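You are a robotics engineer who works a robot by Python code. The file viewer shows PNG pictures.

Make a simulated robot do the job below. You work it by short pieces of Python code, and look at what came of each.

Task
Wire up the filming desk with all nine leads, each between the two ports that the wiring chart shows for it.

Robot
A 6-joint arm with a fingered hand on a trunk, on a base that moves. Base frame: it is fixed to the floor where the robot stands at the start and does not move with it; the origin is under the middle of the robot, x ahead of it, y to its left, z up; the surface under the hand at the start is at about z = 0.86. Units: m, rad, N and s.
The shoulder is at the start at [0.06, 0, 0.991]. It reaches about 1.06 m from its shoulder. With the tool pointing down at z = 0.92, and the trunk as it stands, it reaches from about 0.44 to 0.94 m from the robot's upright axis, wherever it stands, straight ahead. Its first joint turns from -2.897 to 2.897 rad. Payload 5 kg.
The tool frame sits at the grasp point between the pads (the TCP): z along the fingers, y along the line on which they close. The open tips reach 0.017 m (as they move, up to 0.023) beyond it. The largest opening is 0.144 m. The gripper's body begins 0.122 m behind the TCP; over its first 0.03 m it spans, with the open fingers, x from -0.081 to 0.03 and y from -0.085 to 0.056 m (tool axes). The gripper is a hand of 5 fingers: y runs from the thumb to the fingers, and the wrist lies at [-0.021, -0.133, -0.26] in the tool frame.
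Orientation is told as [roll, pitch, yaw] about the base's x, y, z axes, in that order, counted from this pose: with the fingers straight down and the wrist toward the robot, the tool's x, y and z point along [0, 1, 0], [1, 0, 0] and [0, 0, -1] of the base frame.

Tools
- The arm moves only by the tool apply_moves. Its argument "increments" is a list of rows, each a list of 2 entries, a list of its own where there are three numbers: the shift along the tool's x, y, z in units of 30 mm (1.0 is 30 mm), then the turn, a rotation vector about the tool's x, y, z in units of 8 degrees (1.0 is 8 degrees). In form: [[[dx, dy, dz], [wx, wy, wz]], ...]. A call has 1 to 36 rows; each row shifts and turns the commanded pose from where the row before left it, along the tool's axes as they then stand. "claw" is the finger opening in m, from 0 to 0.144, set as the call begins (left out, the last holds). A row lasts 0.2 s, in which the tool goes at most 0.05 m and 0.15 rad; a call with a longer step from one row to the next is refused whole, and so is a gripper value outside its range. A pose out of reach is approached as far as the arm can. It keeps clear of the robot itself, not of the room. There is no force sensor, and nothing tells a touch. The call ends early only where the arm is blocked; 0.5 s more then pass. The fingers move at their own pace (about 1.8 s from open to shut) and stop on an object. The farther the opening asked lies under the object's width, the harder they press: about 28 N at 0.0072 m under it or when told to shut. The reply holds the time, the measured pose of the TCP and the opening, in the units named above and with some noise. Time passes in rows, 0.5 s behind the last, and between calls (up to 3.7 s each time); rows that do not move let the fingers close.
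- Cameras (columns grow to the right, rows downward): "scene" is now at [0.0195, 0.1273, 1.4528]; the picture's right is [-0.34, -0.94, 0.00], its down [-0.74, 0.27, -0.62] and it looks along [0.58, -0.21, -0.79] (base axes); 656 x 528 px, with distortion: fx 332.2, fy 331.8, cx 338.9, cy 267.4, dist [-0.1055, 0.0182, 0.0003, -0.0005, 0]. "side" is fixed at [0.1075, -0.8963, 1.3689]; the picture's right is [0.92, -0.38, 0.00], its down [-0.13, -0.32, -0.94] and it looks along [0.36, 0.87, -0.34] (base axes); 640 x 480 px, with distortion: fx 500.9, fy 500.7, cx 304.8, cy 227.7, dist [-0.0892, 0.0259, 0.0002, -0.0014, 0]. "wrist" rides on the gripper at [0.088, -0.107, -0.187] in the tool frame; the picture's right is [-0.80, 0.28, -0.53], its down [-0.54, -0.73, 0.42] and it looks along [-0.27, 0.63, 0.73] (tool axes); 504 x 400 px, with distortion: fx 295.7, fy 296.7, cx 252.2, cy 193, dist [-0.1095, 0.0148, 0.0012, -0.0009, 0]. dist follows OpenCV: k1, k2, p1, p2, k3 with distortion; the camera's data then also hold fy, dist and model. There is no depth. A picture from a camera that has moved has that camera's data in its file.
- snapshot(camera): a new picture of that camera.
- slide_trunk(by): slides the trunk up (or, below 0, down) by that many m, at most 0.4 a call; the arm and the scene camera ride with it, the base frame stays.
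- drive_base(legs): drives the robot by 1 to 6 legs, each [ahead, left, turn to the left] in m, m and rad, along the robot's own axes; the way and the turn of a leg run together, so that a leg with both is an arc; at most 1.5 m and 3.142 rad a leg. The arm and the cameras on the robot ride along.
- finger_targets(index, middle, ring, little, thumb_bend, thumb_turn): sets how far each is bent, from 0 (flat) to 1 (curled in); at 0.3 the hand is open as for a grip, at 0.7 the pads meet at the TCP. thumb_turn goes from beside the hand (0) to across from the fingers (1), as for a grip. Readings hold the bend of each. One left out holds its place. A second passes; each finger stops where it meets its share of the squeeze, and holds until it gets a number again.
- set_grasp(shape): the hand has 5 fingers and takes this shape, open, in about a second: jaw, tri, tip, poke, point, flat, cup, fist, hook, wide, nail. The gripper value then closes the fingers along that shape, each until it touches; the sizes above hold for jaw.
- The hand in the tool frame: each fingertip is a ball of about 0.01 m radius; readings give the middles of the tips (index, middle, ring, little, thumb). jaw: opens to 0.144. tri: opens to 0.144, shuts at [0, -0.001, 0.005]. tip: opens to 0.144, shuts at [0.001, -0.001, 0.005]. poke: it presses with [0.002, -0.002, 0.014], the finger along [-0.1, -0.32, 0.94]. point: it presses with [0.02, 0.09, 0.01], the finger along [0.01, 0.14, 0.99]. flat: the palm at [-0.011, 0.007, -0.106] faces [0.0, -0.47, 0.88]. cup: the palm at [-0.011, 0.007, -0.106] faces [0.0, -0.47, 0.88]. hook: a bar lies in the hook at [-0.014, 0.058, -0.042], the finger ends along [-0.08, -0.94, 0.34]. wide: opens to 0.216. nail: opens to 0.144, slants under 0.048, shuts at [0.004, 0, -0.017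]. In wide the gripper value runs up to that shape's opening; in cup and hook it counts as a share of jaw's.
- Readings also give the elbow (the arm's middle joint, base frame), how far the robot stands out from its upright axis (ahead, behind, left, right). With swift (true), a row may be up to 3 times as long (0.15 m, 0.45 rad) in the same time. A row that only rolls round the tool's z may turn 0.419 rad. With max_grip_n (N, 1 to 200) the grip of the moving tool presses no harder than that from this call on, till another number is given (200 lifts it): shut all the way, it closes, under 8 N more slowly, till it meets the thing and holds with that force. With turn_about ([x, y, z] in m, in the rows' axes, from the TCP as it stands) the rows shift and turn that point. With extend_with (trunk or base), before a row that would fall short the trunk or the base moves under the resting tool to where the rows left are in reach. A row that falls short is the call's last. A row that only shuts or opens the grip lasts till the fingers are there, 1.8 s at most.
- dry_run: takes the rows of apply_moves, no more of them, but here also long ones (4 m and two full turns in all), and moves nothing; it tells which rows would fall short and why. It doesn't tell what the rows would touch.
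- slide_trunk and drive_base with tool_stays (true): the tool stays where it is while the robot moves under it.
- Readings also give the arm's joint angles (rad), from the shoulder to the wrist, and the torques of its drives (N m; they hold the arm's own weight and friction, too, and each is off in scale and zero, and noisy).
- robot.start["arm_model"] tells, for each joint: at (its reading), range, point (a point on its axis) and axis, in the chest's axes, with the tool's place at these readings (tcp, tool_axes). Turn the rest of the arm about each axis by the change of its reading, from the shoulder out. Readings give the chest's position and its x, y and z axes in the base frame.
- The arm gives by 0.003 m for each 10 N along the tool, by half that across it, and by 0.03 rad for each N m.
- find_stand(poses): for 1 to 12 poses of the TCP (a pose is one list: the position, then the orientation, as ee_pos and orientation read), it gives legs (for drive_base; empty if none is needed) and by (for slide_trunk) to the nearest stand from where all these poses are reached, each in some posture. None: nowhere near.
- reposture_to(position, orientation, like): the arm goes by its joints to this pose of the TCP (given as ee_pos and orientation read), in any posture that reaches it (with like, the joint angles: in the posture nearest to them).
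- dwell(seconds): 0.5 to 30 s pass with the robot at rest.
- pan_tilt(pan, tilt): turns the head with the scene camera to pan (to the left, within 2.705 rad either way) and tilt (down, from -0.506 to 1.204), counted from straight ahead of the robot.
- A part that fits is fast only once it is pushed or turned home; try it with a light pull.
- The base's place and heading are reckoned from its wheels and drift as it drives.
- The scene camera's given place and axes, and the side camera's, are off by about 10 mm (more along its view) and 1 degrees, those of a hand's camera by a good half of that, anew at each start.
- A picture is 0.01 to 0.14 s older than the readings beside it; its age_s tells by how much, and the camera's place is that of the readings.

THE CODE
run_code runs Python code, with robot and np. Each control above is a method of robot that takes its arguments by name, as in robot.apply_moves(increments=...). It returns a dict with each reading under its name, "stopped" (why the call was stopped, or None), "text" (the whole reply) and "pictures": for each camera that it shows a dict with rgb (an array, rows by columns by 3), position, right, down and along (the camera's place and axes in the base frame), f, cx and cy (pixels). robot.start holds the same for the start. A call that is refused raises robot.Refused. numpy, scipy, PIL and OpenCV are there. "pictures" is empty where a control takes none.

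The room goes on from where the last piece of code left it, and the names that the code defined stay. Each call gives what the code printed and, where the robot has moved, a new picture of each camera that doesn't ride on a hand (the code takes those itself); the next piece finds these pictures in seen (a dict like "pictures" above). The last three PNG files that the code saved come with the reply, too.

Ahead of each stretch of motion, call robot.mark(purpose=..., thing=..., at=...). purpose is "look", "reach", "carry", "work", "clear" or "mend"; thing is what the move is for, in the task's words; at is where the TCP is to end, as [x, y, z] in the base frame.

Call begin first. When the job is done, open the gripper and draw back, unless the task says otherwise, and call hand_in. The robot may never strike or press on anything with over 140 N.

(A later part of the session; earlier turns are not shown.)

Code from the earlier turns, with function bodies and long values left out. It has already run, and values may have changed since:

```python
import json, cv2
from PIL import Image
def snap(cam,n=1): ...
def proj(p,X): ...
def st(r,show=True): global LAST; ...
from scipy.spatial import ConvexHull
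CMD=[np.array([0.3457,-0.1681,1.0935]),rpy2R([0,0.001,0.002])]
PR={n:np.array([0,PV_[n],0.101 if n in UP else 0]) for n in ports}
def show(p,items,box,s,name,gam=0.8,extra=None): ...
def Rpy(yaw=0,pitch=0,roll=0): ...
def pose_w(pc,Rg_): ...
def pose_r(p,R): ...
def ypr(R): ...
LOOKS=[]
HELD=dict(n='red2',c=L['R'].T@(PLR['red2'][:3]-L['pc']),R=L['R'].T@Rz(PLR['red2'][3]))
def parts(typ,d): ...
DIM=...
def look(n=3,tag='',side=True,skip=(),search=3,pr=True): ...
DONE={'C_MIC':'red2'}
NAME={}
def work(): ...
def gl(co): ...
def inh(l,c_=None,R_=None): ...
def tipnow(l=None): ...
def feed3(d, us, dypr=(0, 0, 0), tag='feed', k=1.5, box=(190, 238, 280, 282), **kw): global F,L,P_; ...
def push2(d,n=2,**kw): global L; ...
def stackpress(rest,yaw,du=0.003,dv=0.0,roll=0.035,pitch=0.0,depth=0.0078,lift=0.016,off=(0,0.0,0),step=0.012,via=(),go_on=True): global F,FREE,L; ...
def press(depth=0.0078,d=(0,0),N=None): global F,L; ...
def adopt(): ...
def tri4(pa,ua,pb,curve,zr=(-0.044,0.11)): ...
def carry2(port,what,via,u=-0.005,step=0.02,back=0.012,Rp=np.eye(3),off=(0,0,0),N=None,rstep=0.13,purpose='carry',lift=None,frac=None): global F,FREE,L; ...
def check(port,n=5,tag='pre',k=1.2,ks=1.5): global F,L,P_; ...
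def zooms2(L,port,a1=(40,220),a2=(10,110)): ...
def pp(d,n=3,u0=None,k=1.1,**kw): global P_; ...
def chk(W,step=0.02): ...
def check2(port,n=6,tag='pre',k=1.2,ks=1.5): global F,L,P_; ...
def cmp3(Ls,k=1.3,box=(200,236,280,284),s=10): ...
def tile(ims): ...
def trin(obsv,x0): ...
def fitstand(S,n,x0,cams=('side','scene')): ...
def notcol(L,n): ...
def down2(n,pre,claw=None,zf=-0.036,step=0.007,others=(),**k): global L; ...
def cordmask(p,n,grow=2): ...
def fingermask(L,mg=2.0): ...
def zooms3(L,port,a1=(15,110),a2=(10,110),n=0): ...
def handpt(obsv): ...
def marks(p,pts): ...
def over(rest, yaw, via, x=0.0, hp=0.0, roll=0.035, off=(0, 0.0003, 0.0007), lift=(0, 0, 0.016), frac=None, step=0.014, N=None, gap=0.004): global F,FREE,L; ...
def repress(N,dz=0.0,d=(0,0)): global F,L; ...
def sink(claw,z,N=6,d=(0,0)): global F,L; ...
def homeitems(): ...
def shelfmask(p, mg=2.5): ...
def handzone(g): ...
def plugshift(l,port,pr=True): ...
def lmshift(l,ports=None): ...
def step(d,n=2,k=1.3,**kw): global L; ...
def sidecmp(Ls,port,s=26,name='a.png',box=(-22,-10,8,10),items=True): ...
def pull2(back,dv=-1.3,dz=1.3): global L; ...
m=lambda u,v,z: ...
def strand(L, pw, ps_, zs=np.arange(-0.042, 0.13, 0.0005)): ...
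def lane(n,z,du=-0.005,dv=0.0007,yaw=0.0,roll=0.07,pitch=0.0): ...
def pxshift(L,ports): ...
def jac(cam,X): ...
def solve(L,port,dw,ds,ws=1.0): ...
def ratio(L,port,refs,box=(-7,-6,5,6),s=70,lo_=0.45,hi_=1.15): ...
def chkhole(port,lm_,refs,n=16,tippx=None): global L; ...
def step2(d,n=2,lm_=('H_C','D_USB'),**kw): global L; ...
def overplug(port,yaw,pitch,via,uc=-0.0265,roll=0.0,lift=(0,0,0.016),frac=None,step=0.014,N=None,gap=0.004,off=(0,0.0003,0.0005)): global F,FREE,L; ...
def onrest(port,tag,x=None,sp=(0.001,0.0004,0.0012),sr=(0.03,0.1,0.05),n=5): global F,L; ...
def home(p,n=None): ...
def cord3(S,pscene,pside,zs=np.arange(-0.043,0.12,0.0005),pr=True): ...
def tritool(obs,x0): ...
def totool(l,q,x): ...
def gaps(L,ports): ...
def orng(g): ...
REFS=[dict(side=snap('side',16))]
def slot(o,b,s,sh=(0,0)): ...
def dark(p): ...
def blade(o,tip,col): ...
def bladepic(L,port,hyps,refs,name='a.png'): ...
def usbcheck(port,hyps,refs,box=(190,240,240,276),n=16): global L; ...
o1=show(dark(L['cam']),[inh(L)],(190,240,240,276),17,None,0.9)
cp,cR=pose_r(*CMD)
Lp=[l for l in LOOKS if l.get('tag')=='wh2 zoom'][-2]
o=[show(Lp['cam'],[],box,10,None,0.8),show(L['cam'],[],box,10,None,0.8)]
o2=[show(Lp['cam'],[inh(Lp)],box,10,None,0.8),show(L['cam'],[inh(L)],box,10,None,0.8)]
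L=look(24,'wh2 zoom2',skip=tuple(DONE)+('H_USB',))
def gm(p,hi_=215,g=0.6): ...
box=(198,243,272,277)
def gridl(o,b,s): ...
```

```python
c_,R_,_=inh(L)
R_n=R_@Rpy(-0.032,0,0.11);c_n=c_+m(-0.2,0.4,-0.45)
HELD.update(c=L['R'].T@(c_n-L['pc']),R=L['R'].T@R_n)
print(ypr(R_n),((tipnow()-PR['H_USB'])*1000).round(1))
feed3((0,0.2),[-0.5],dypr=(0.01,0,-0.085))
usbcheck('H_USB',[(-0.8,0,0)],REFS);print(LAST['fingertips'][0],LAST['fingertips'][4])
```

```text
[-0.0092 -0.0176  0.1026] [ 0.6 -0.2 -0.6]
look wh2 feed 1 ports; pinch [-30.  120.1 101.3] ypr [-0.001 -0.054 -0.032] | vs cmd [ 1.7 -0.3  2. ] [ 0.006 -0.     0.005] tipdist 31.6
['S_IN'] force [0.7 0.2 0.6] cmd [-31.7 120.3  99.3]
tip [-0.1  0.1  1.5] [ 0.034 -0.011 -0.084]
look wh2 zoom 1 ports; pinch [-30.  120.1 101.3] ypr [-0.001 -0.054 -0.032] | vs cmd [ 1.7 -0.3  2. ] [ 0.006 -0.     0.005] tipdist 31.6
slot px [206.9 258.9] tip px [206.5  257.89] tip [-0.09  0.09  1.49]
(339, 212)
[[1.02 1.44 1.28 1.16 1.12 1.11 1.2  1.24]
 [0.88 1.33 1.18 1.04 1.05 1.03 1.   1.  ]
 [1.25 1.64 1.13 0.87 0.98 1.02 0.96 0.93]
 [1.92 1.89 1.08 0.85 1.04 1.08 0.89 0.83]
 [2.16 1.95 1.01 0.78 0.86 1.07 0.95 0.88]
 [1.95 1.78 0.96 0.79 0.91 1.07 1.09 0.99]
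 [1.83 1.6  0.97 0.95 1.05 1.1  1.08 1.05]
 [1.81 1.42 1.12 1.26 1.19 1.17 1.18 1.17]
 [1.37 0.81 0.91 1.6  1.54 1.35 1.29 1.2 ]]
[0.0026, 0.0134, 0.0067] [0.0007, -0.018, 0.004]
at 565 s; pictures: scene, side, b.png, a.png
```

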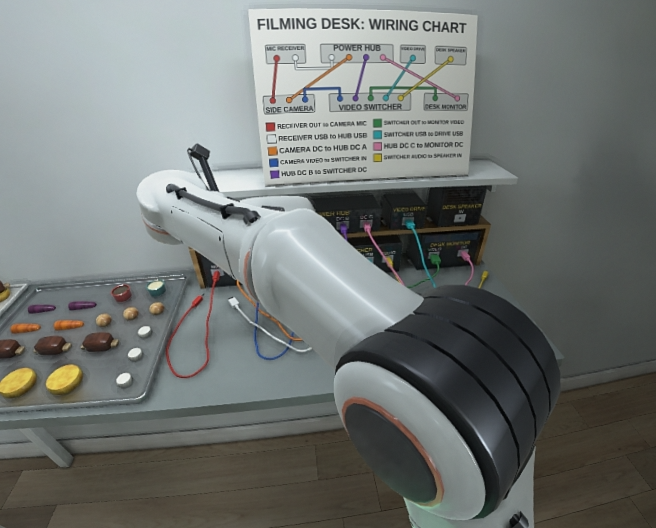

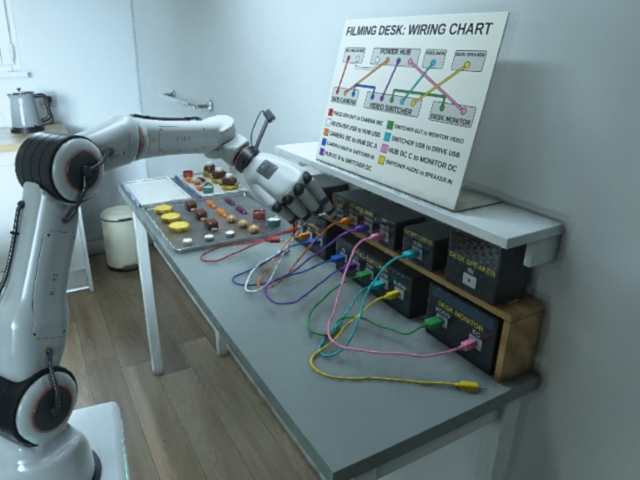

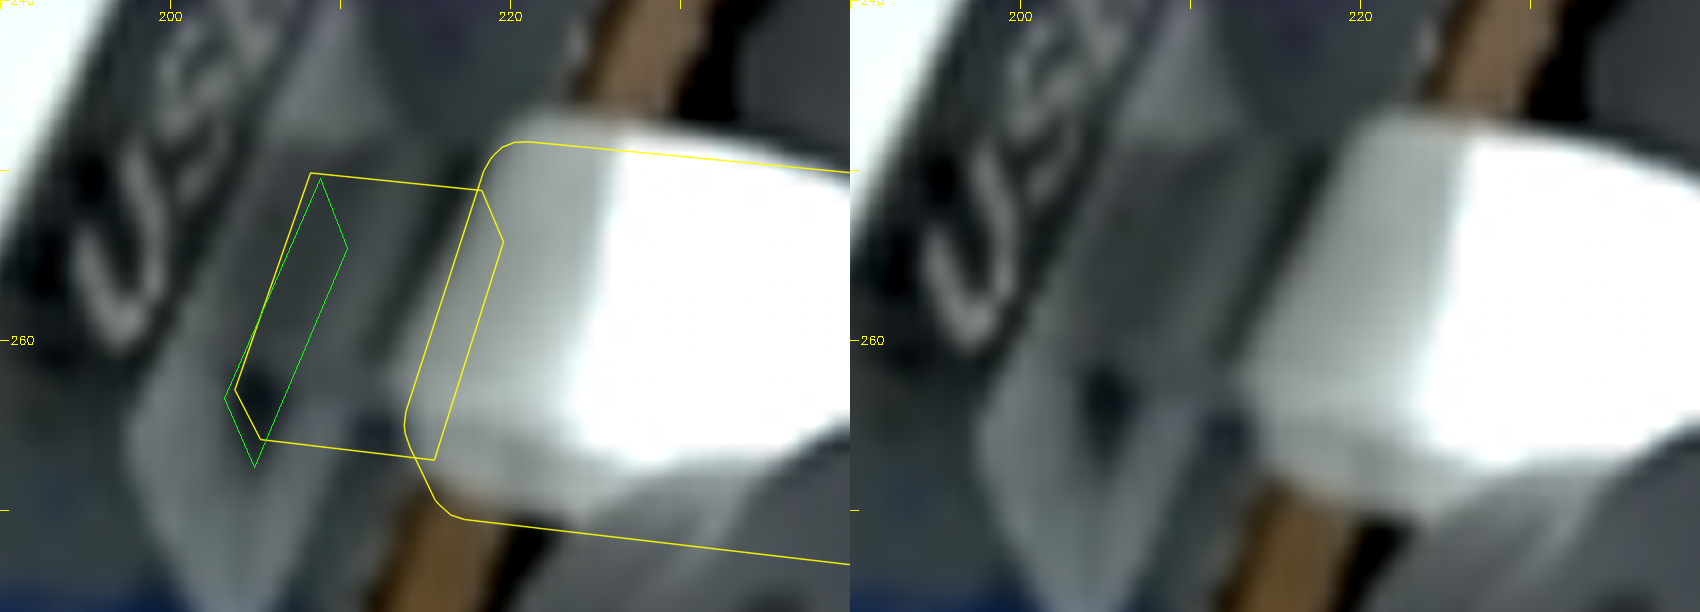

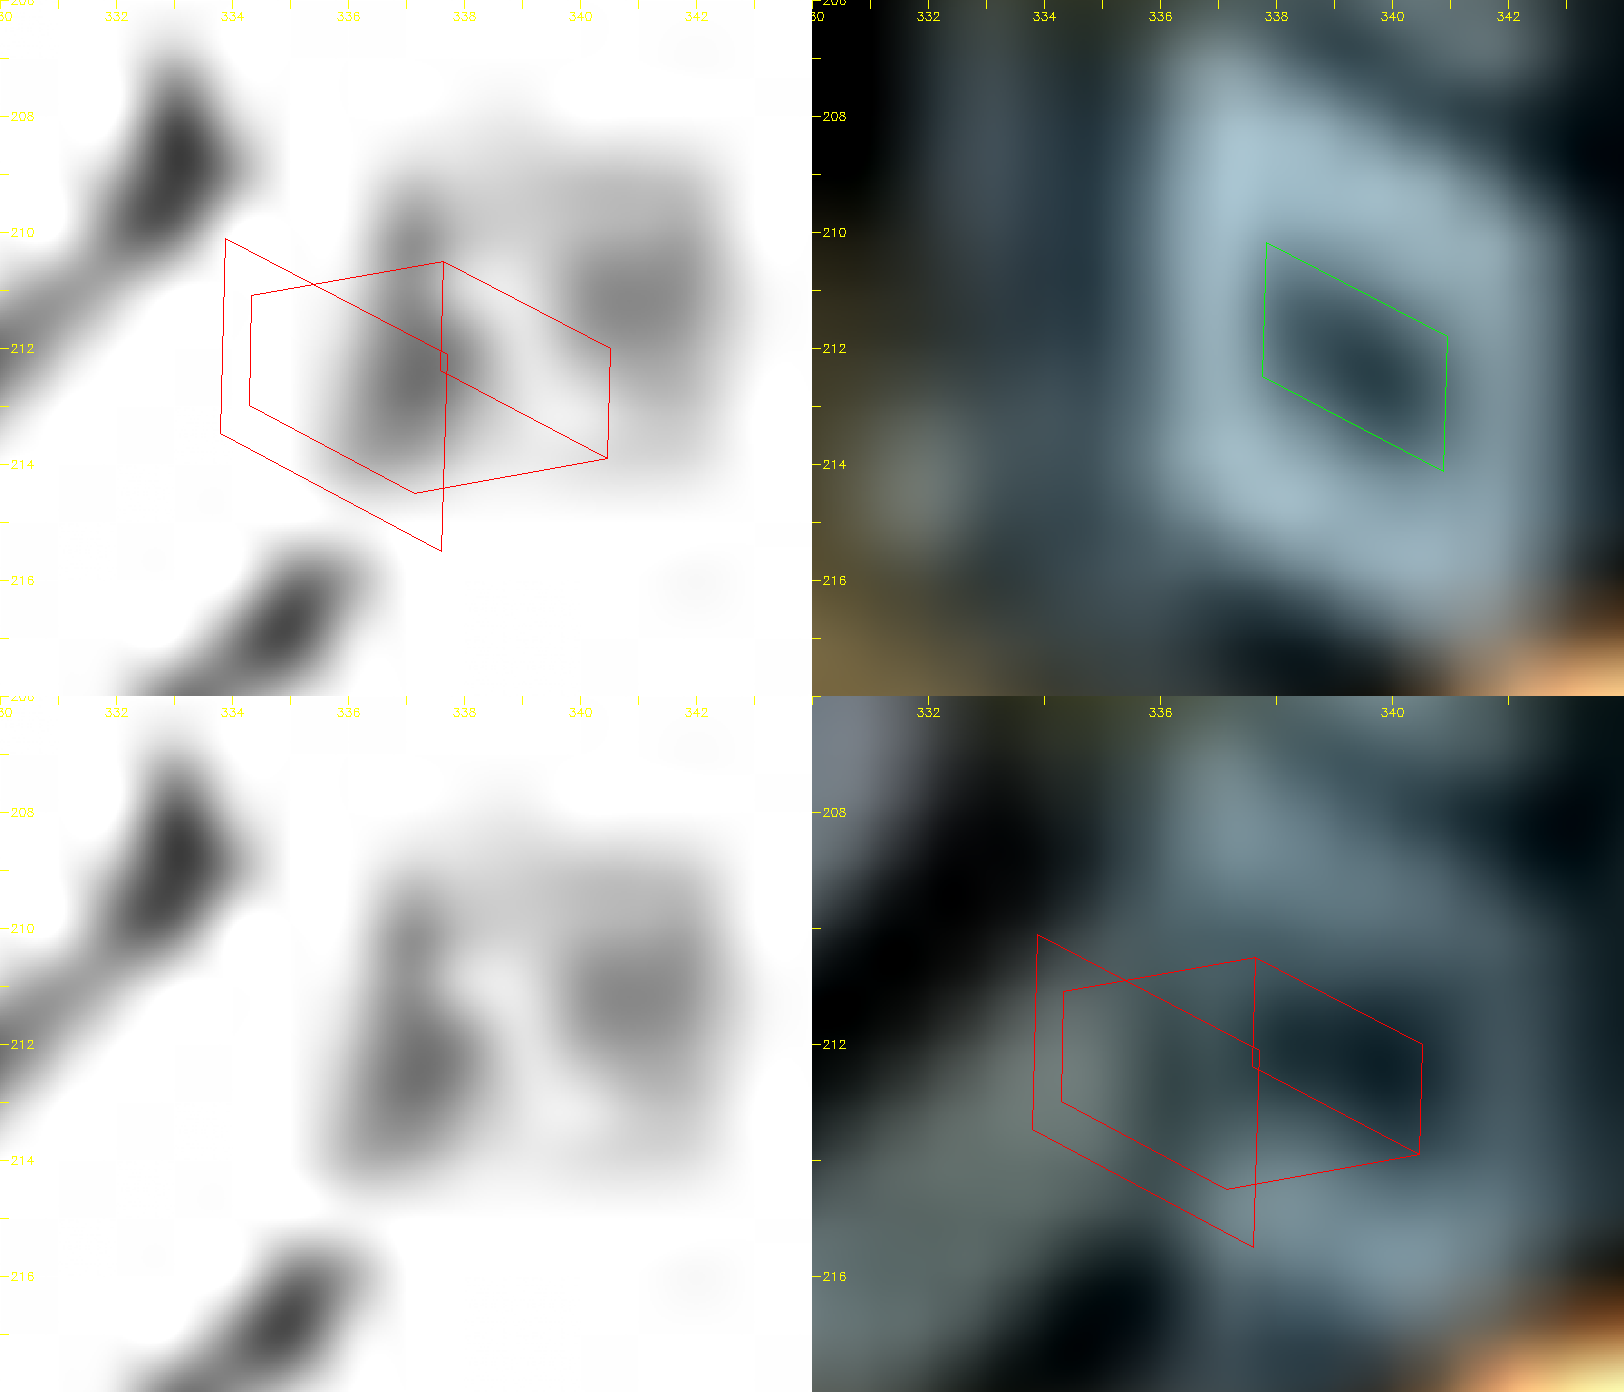

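```python
L=look(24,'wh2 zoom2',skip=tuple(DONE)+('H_USB',))
Image.fromarray(np.vstack([show(gm(l['cam']),[],box,22,None,1.0,gridl) for l in(Lp,L)])).save('a.png')
```

```text
look wh2 zoom2 1 ports; pinch [-30.  120.1 101.3] ypr [-0.001 -0.054 -0.032] | vs cmd [ 1.7 -0.3  2. ] [ 0.006 -0.     0.005] tipdist 31.6
at 565 s; pictures: a.png
```

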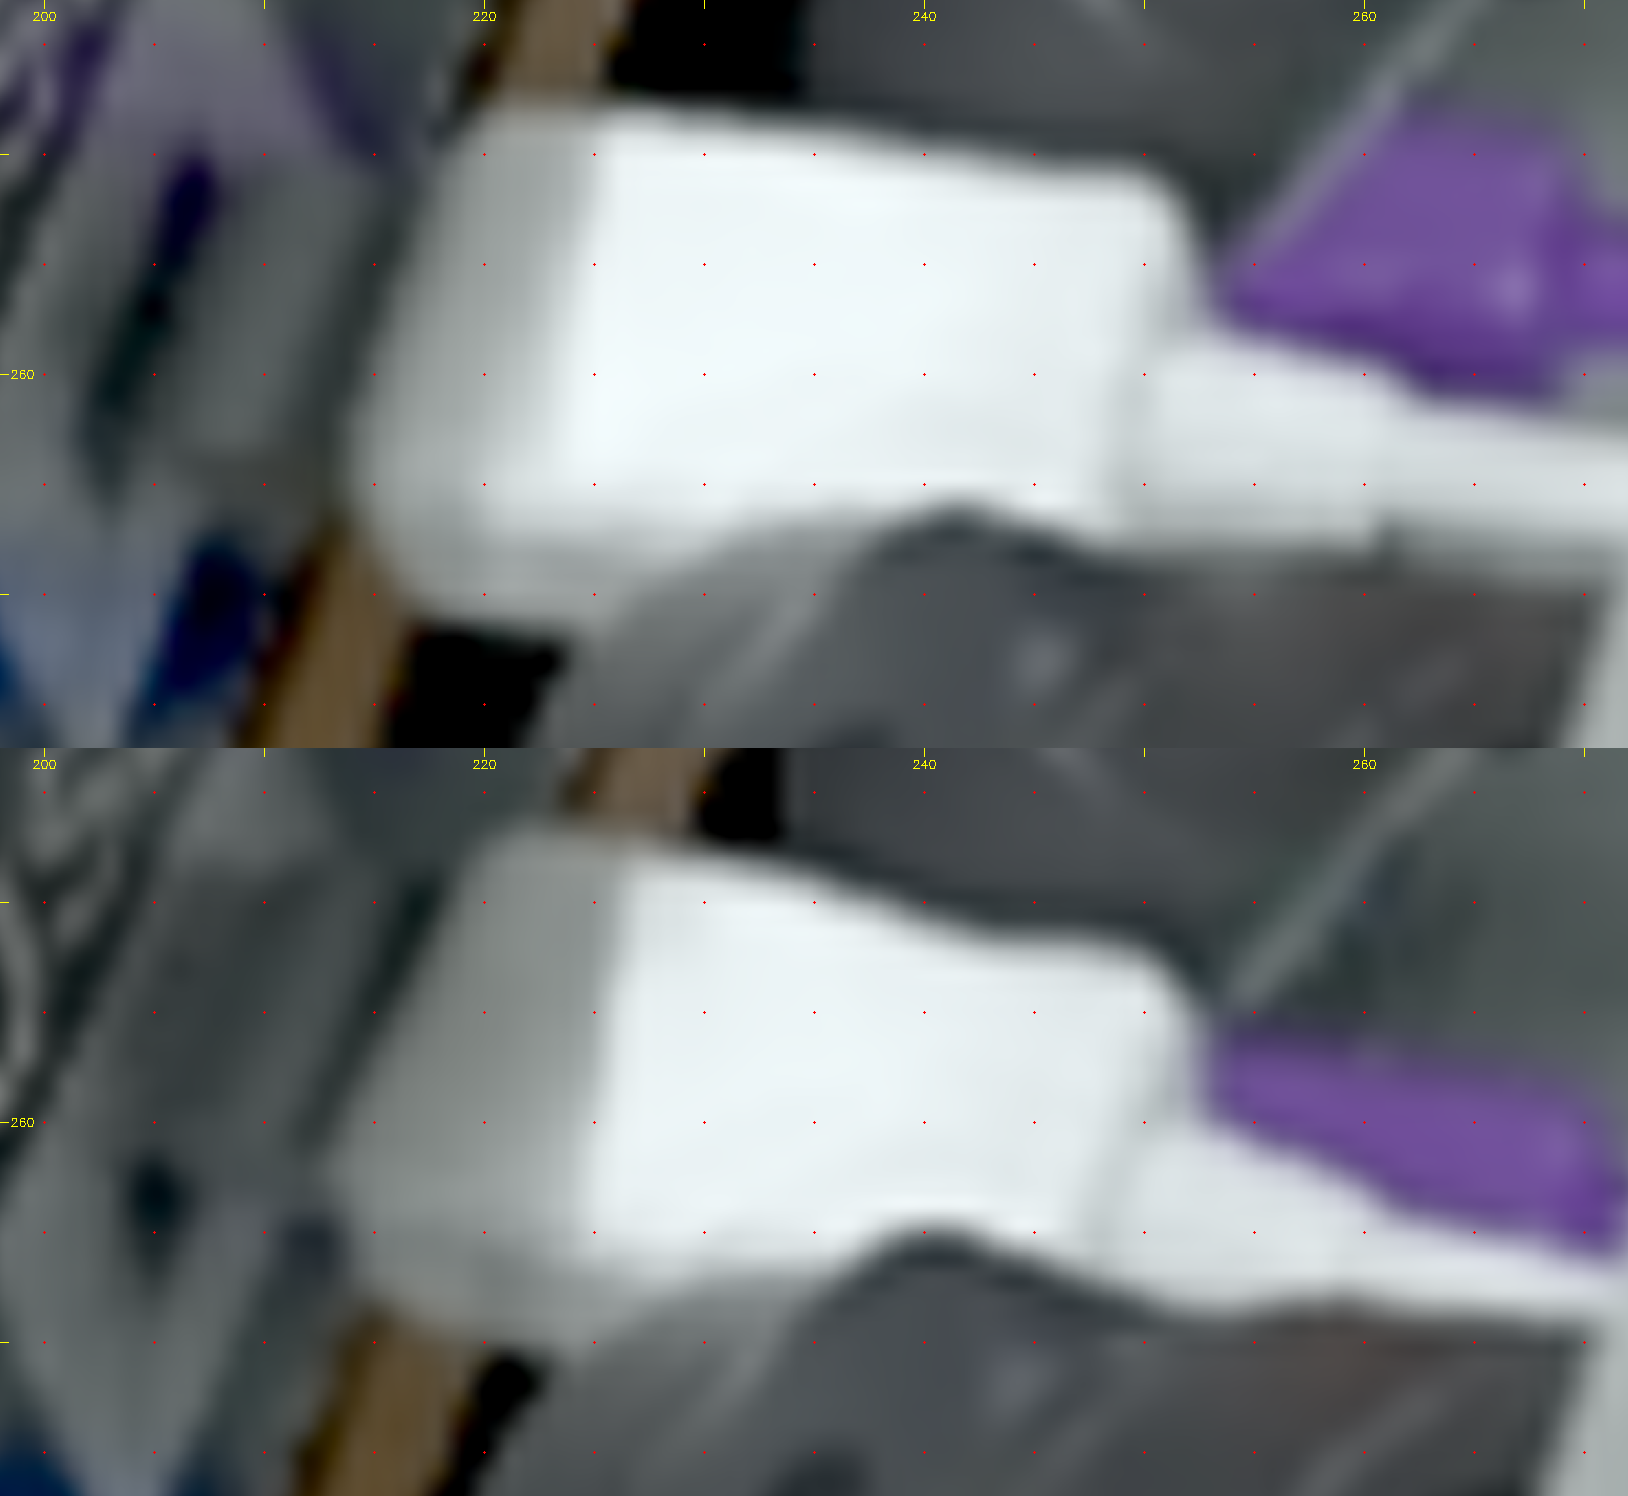

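```python
L['side']['rgb']=snap('side',24)['rgb']
def sv(l,items): 
    q=dict(l['side']);q['rgb']=255*np.clip((q['rgb']-15)/200,0,1)**0.7;return show(q,items,(304,203,344,225),20,None,1.0)
def hyp(l,y,p,r,d=(0,0,0)):
    c,R,t=inh(l);piv=np.array([-0.007,0,0]);R2=R@Rpy(y,p,r);return (c+R@piv-R2@piv+m(*d),R2,t)
hA=hyp(L,-0.1,0,0.05,(0.2,0.3,0));hB=hyp(L,-0.045,-0.07,0.12,(0.2,0.3,0))
Image.fromarray(np.vstack([np.hstack([sv(Lp,[]),sv(Lp,[inh(Lp)])]),np.hstack([sv(L,[]),sv(L,[hA])]),np.hstack([sv(L,[]),sv(L,[hB])])])).save('a.png')
def wire2(l,h):
    o=show(gm(l['cam']),[h],box,16,None,1.0);c,R,t=h;B,T_,Rl,Cb=parts(t,DIM[t])
    for X in(Rl,Cb):
        uv=(proj(l['cam'],c+X@R.T)-box[:2])*16;hh=ConvexHull(uv).vertices;cv2.polylines(o,[np.round(uv[hh]).astype(np.int32)],True,(255,255,0),1)
    X=np.array([[a,b,0.0040] for a,b in[(.0133,.0079),(.0133,-.0079),(-.0133,-.0079),(-.0133,.0079)]])
    cv2.polylines(o,[((proj(l['cam'],c+X@R.T)-box[:2])*16).round().astype(np.int32)],True,(255,0,0),1)
    return o
Image.fromarray(np.vstack([wire2(Lp,inh(Lp)),wire2(L,hA),wire2(L,hB)])).save('b.png')
```

```text
at 565 s; pictures: a.png, b.png
```

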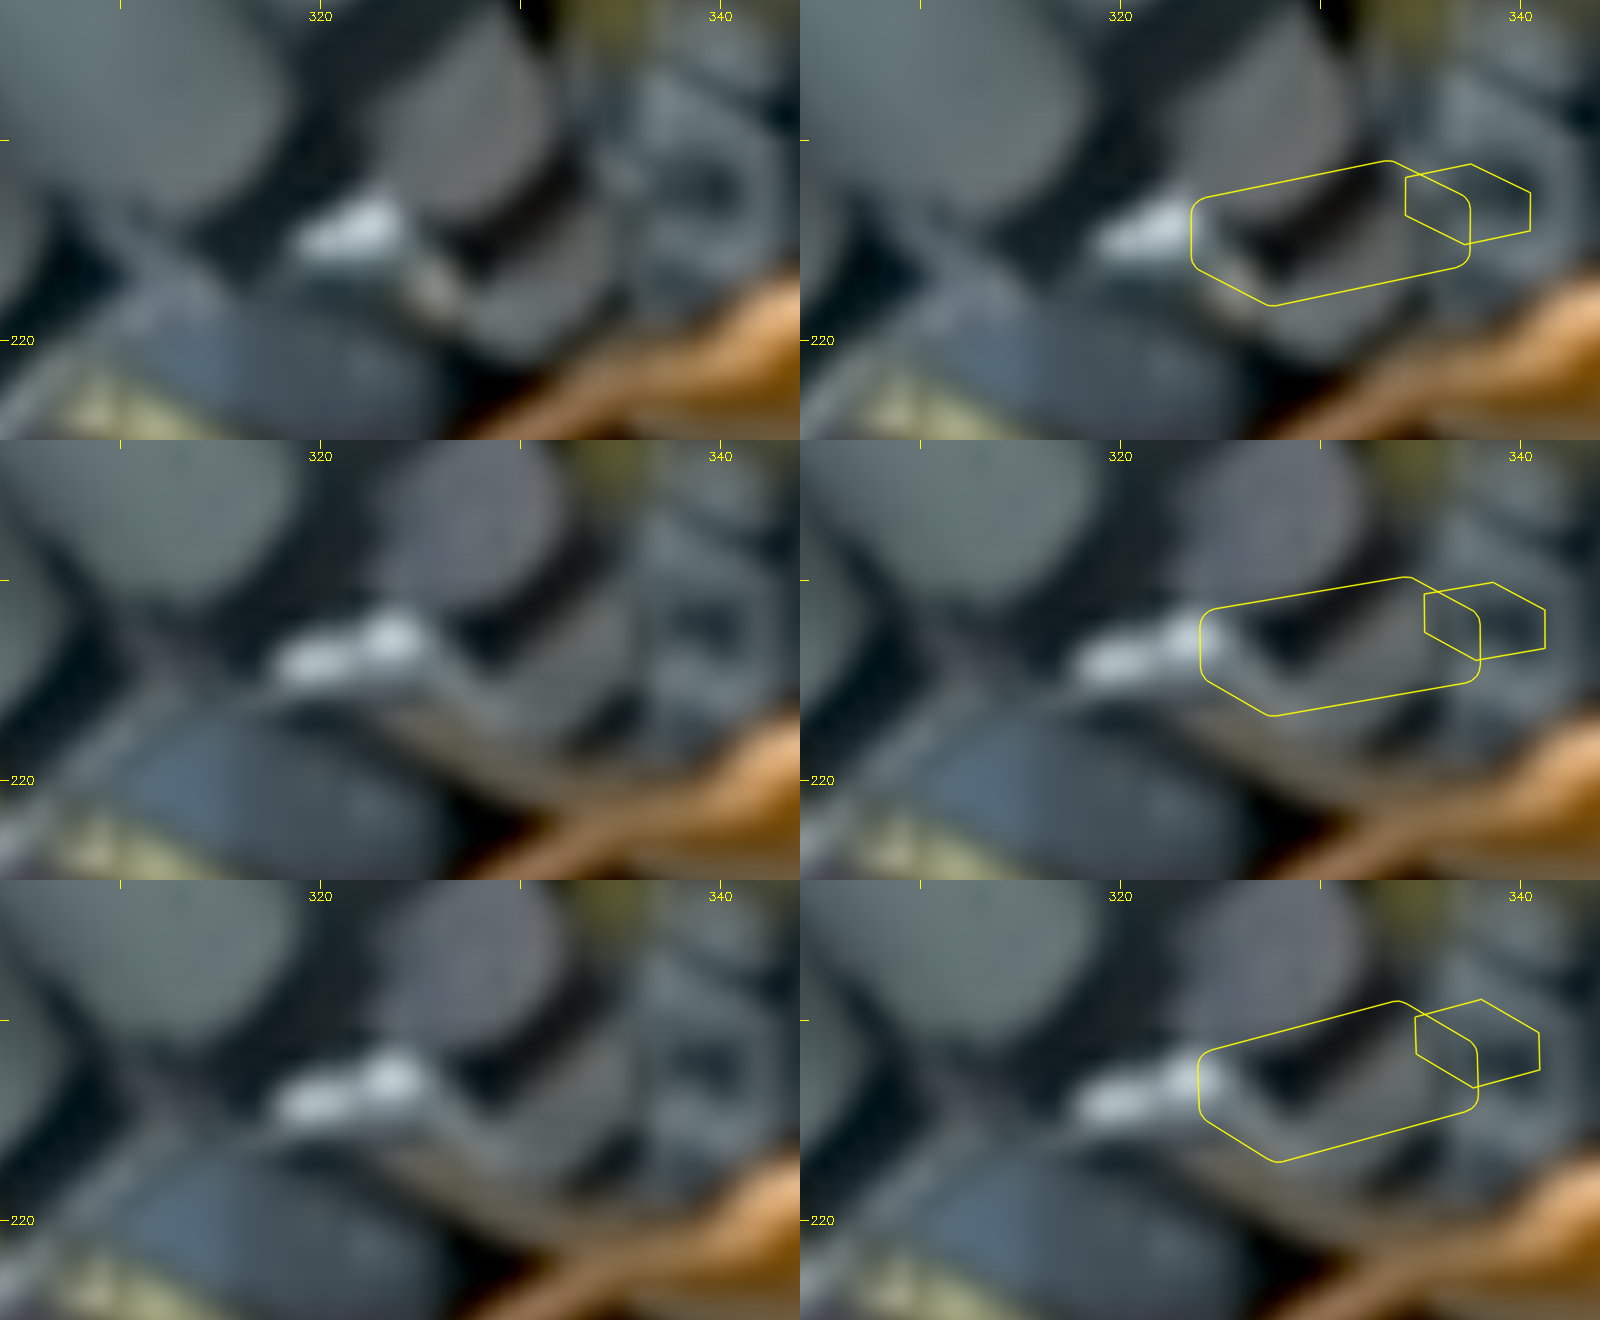

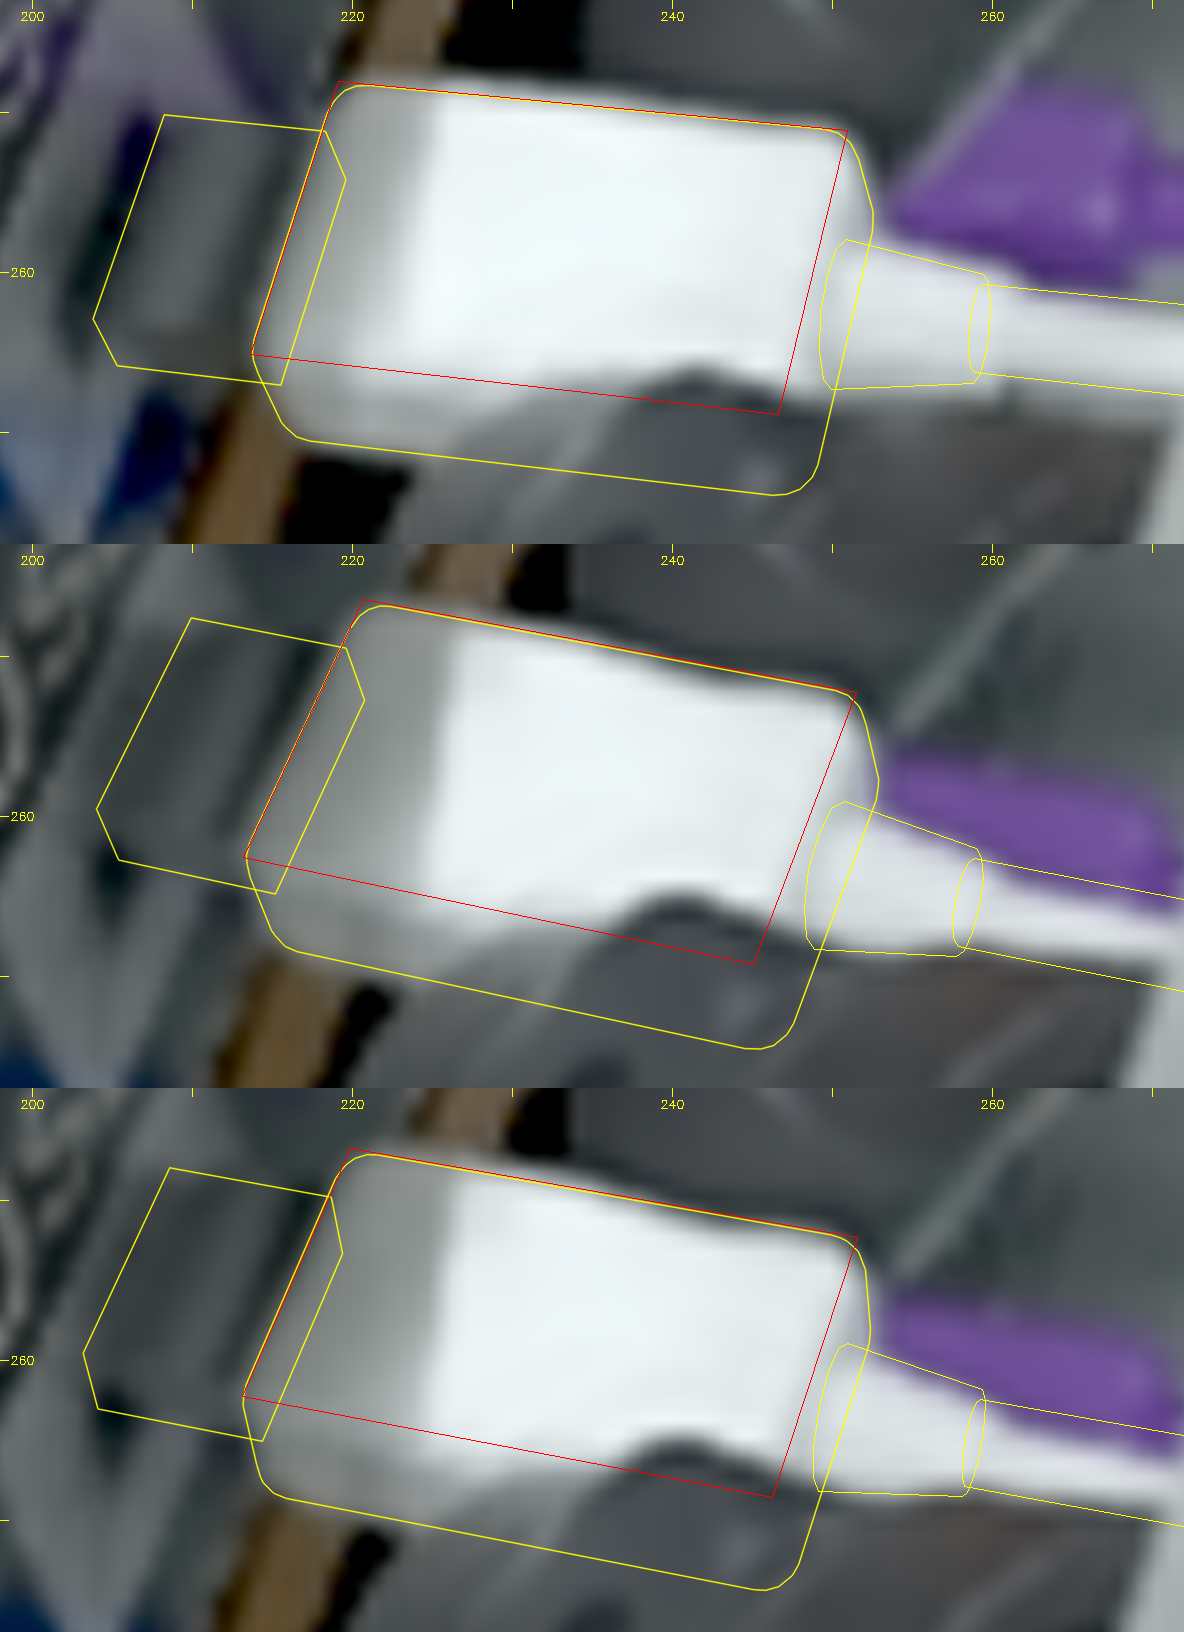

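```python
h=hyp(L,-0.088,-0.02,0.07,(0.0,0.9,0))
HELD.update(c=L['R'].T@(h[0]-L['pc']),R=L['R'].T@h[1]);HELD['c0']=HELD['c'];HELD['R0']=HELD['R']
print(ypr(h[1]),((tipnow()-PR['H_USB'])*1000).round(1))
feed3((1.3,-2.0),[-1.0],dypr=(0.06,0.015,0.0))
usbcheck('H_USB',[(-1.0,0,0)],REFS);print(LAST['fingertips'][0],LAST['fingertips'][4])
```

```text
[-0.0518 -0.0383 -0.0128] [-0.1 -1.6  2.3]
look wh2 feed 0 ports; pinch [-31.4 118.6  97.4] ypr [ 0.056 -0.04  -0.036] | vs cmd [ 1.4 -1.2 -0.4] [ 0.003 -0.002  0.001] tipdist 31.3
[] force [0.1 0.3 0.1] cmd [-32.8 119.8  97.8]
tip [-1.5 -1.3 -2. ] [ 0.005 -0.025 -0.017]
look wh2 zoom 0 ports; pinch [-31.4 118.6  97.4] ypr [ 0.056 -0.04  -0.036] | vs cmd [ 1.4 -1.2 -0.4] [ 0.003 -0.002  0.001] tipdist 31.3
slot px [204.2 255.1] tip px [207.03 255.63] tip [-1.46 -1.31 -1.97]
(339, 212)
[[1.13 1.54 1.4  1.29 1.27 1.27 1.36 1.41]
 [0.78 1.35 1.35 1.25 1.18 1.11 1.14 1.12]
 [0.68 1.24 1.34 1.18 1.17 1.05 1.02 1.02]
 [0.94 1.64 1.48 1.06 1.2  1.15 1.   0.96]
 [1.36 2.03 1.56 0.96 1.07 1.16 0.98 0.93]
 [1.5  1.59 1.05 0.74 0.69 0.75 0.92 0.98]
 [1.68 1.5  0.84 0.69 0.65 0.76 0.92 1.03]
 [1.87 1.64 1.02 0.92 0.88 0.98 1.04 1.09]
 [1.96 1.5  1.04 1.14 1.21 1.22 1.21 1.19]]
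[0.0026, 0.0134, 0.0067] [0.0019, -0.0178, 0.0042]
at 566 s; pictures: scene, side, b.png, a.png
```

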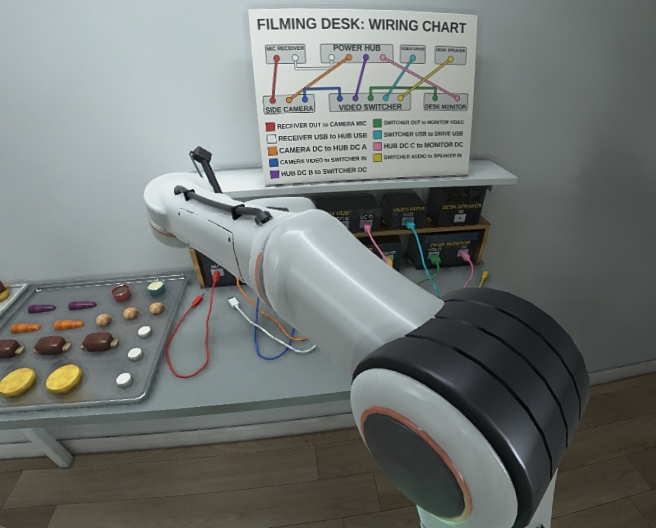

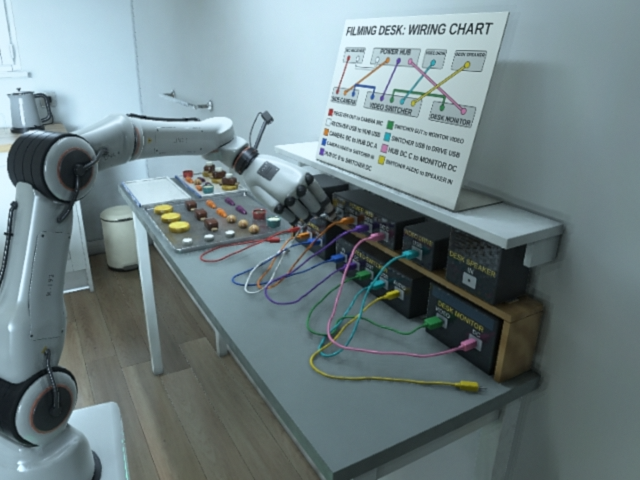

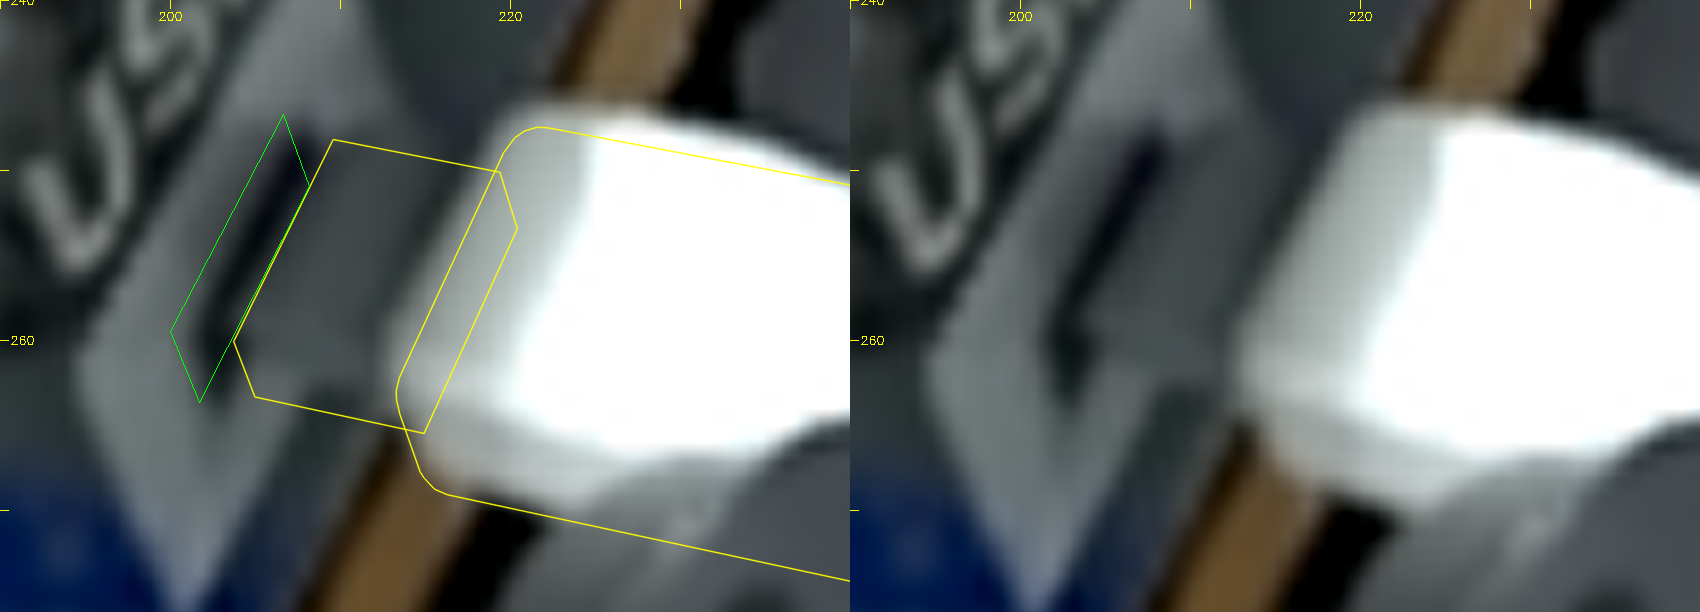

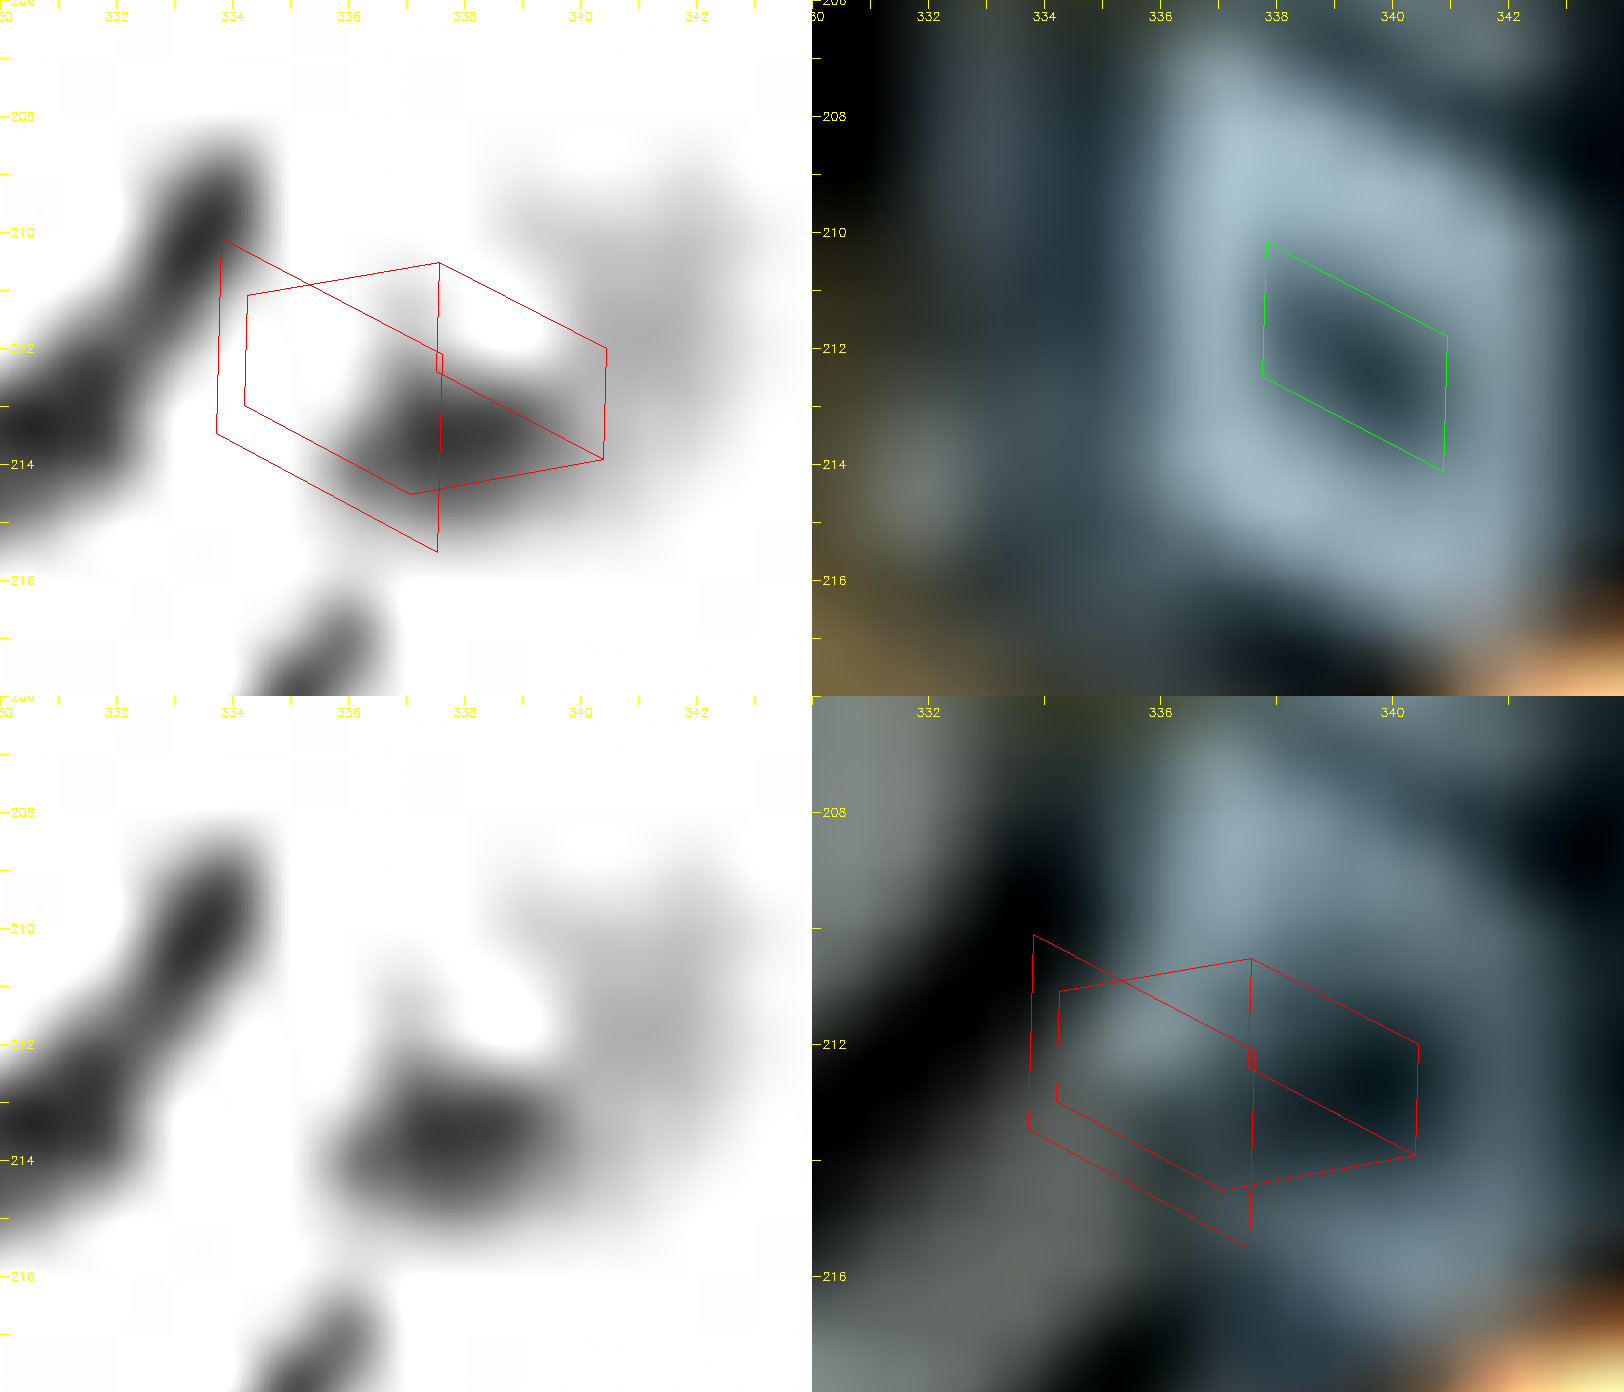

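```python
feed3((1.4,0.0),[0.4])
usbcheck('H_USB',[(-0.5,0,0)],REFS);print(LAST['fingertips'][0],LAST['fingertips'][4])
```

```text
look wh2 feed 1 ports; pinch [-30.1 120.5  98.5] ypr [ 0.057 -0.039 -0.038] | vs cmd [ 2.2 -0.7  0.7] [ 0.004  0.    -0.   ] tipdist 31.3
['S_IN'] force [ 1.4 -0.5  0.5] cmd [-32.4 121.2  97.8]
tip [-0.2  0.6 -1. ] [ 0.006 -0.023 -0.019]
look wh2 zoom 1 ports; pinch [-30.1 120.5  98.5] ypr [ 0.057 -0.039 -0.038] | vs cmd [ 2.2 -0.7  0.7] [ 0.004  0.    -0.   ] tipdist 31.3
slot px [206.81 254.22] tip px [207.03 255.63] tip [-0.23  0.64 -0.98]
(339, 212)
[[1.06 1.42 1.32 1.23 1.21 1.22 1.27 1.23]
 [0.78 1.2  1.27 1.18 1.13 1.07 1.08 1.06]
 [0.81 1.24 1.31 1.14 1.12 1.01 0.99 1.  ]
 [1.25 1.85 1.54 1.09 1.2  1.14 0.98 0.96]
 [1.75 2.14 1.47 0.99 1.2  1.38 1.1  0.96]
 [1.76 1.68 1.   0.79 0.88 1.07 1.14 1.  ]
 [1.8  1.59 0.9  0.76 0.76 0.87 0.94 1.  ]
 [1.92 1.67 1.09 1.   0.91 0.96 1.   1.07]
 [1.89 1.4  1.04 1.16 1.18 1.18 1.17 1.18]]
[0.0026, 0.0134, 0.0067] [0.0019, -0.0178, 0.0042]
at 566 s; pictures: scene, side, b.png, a.png
```

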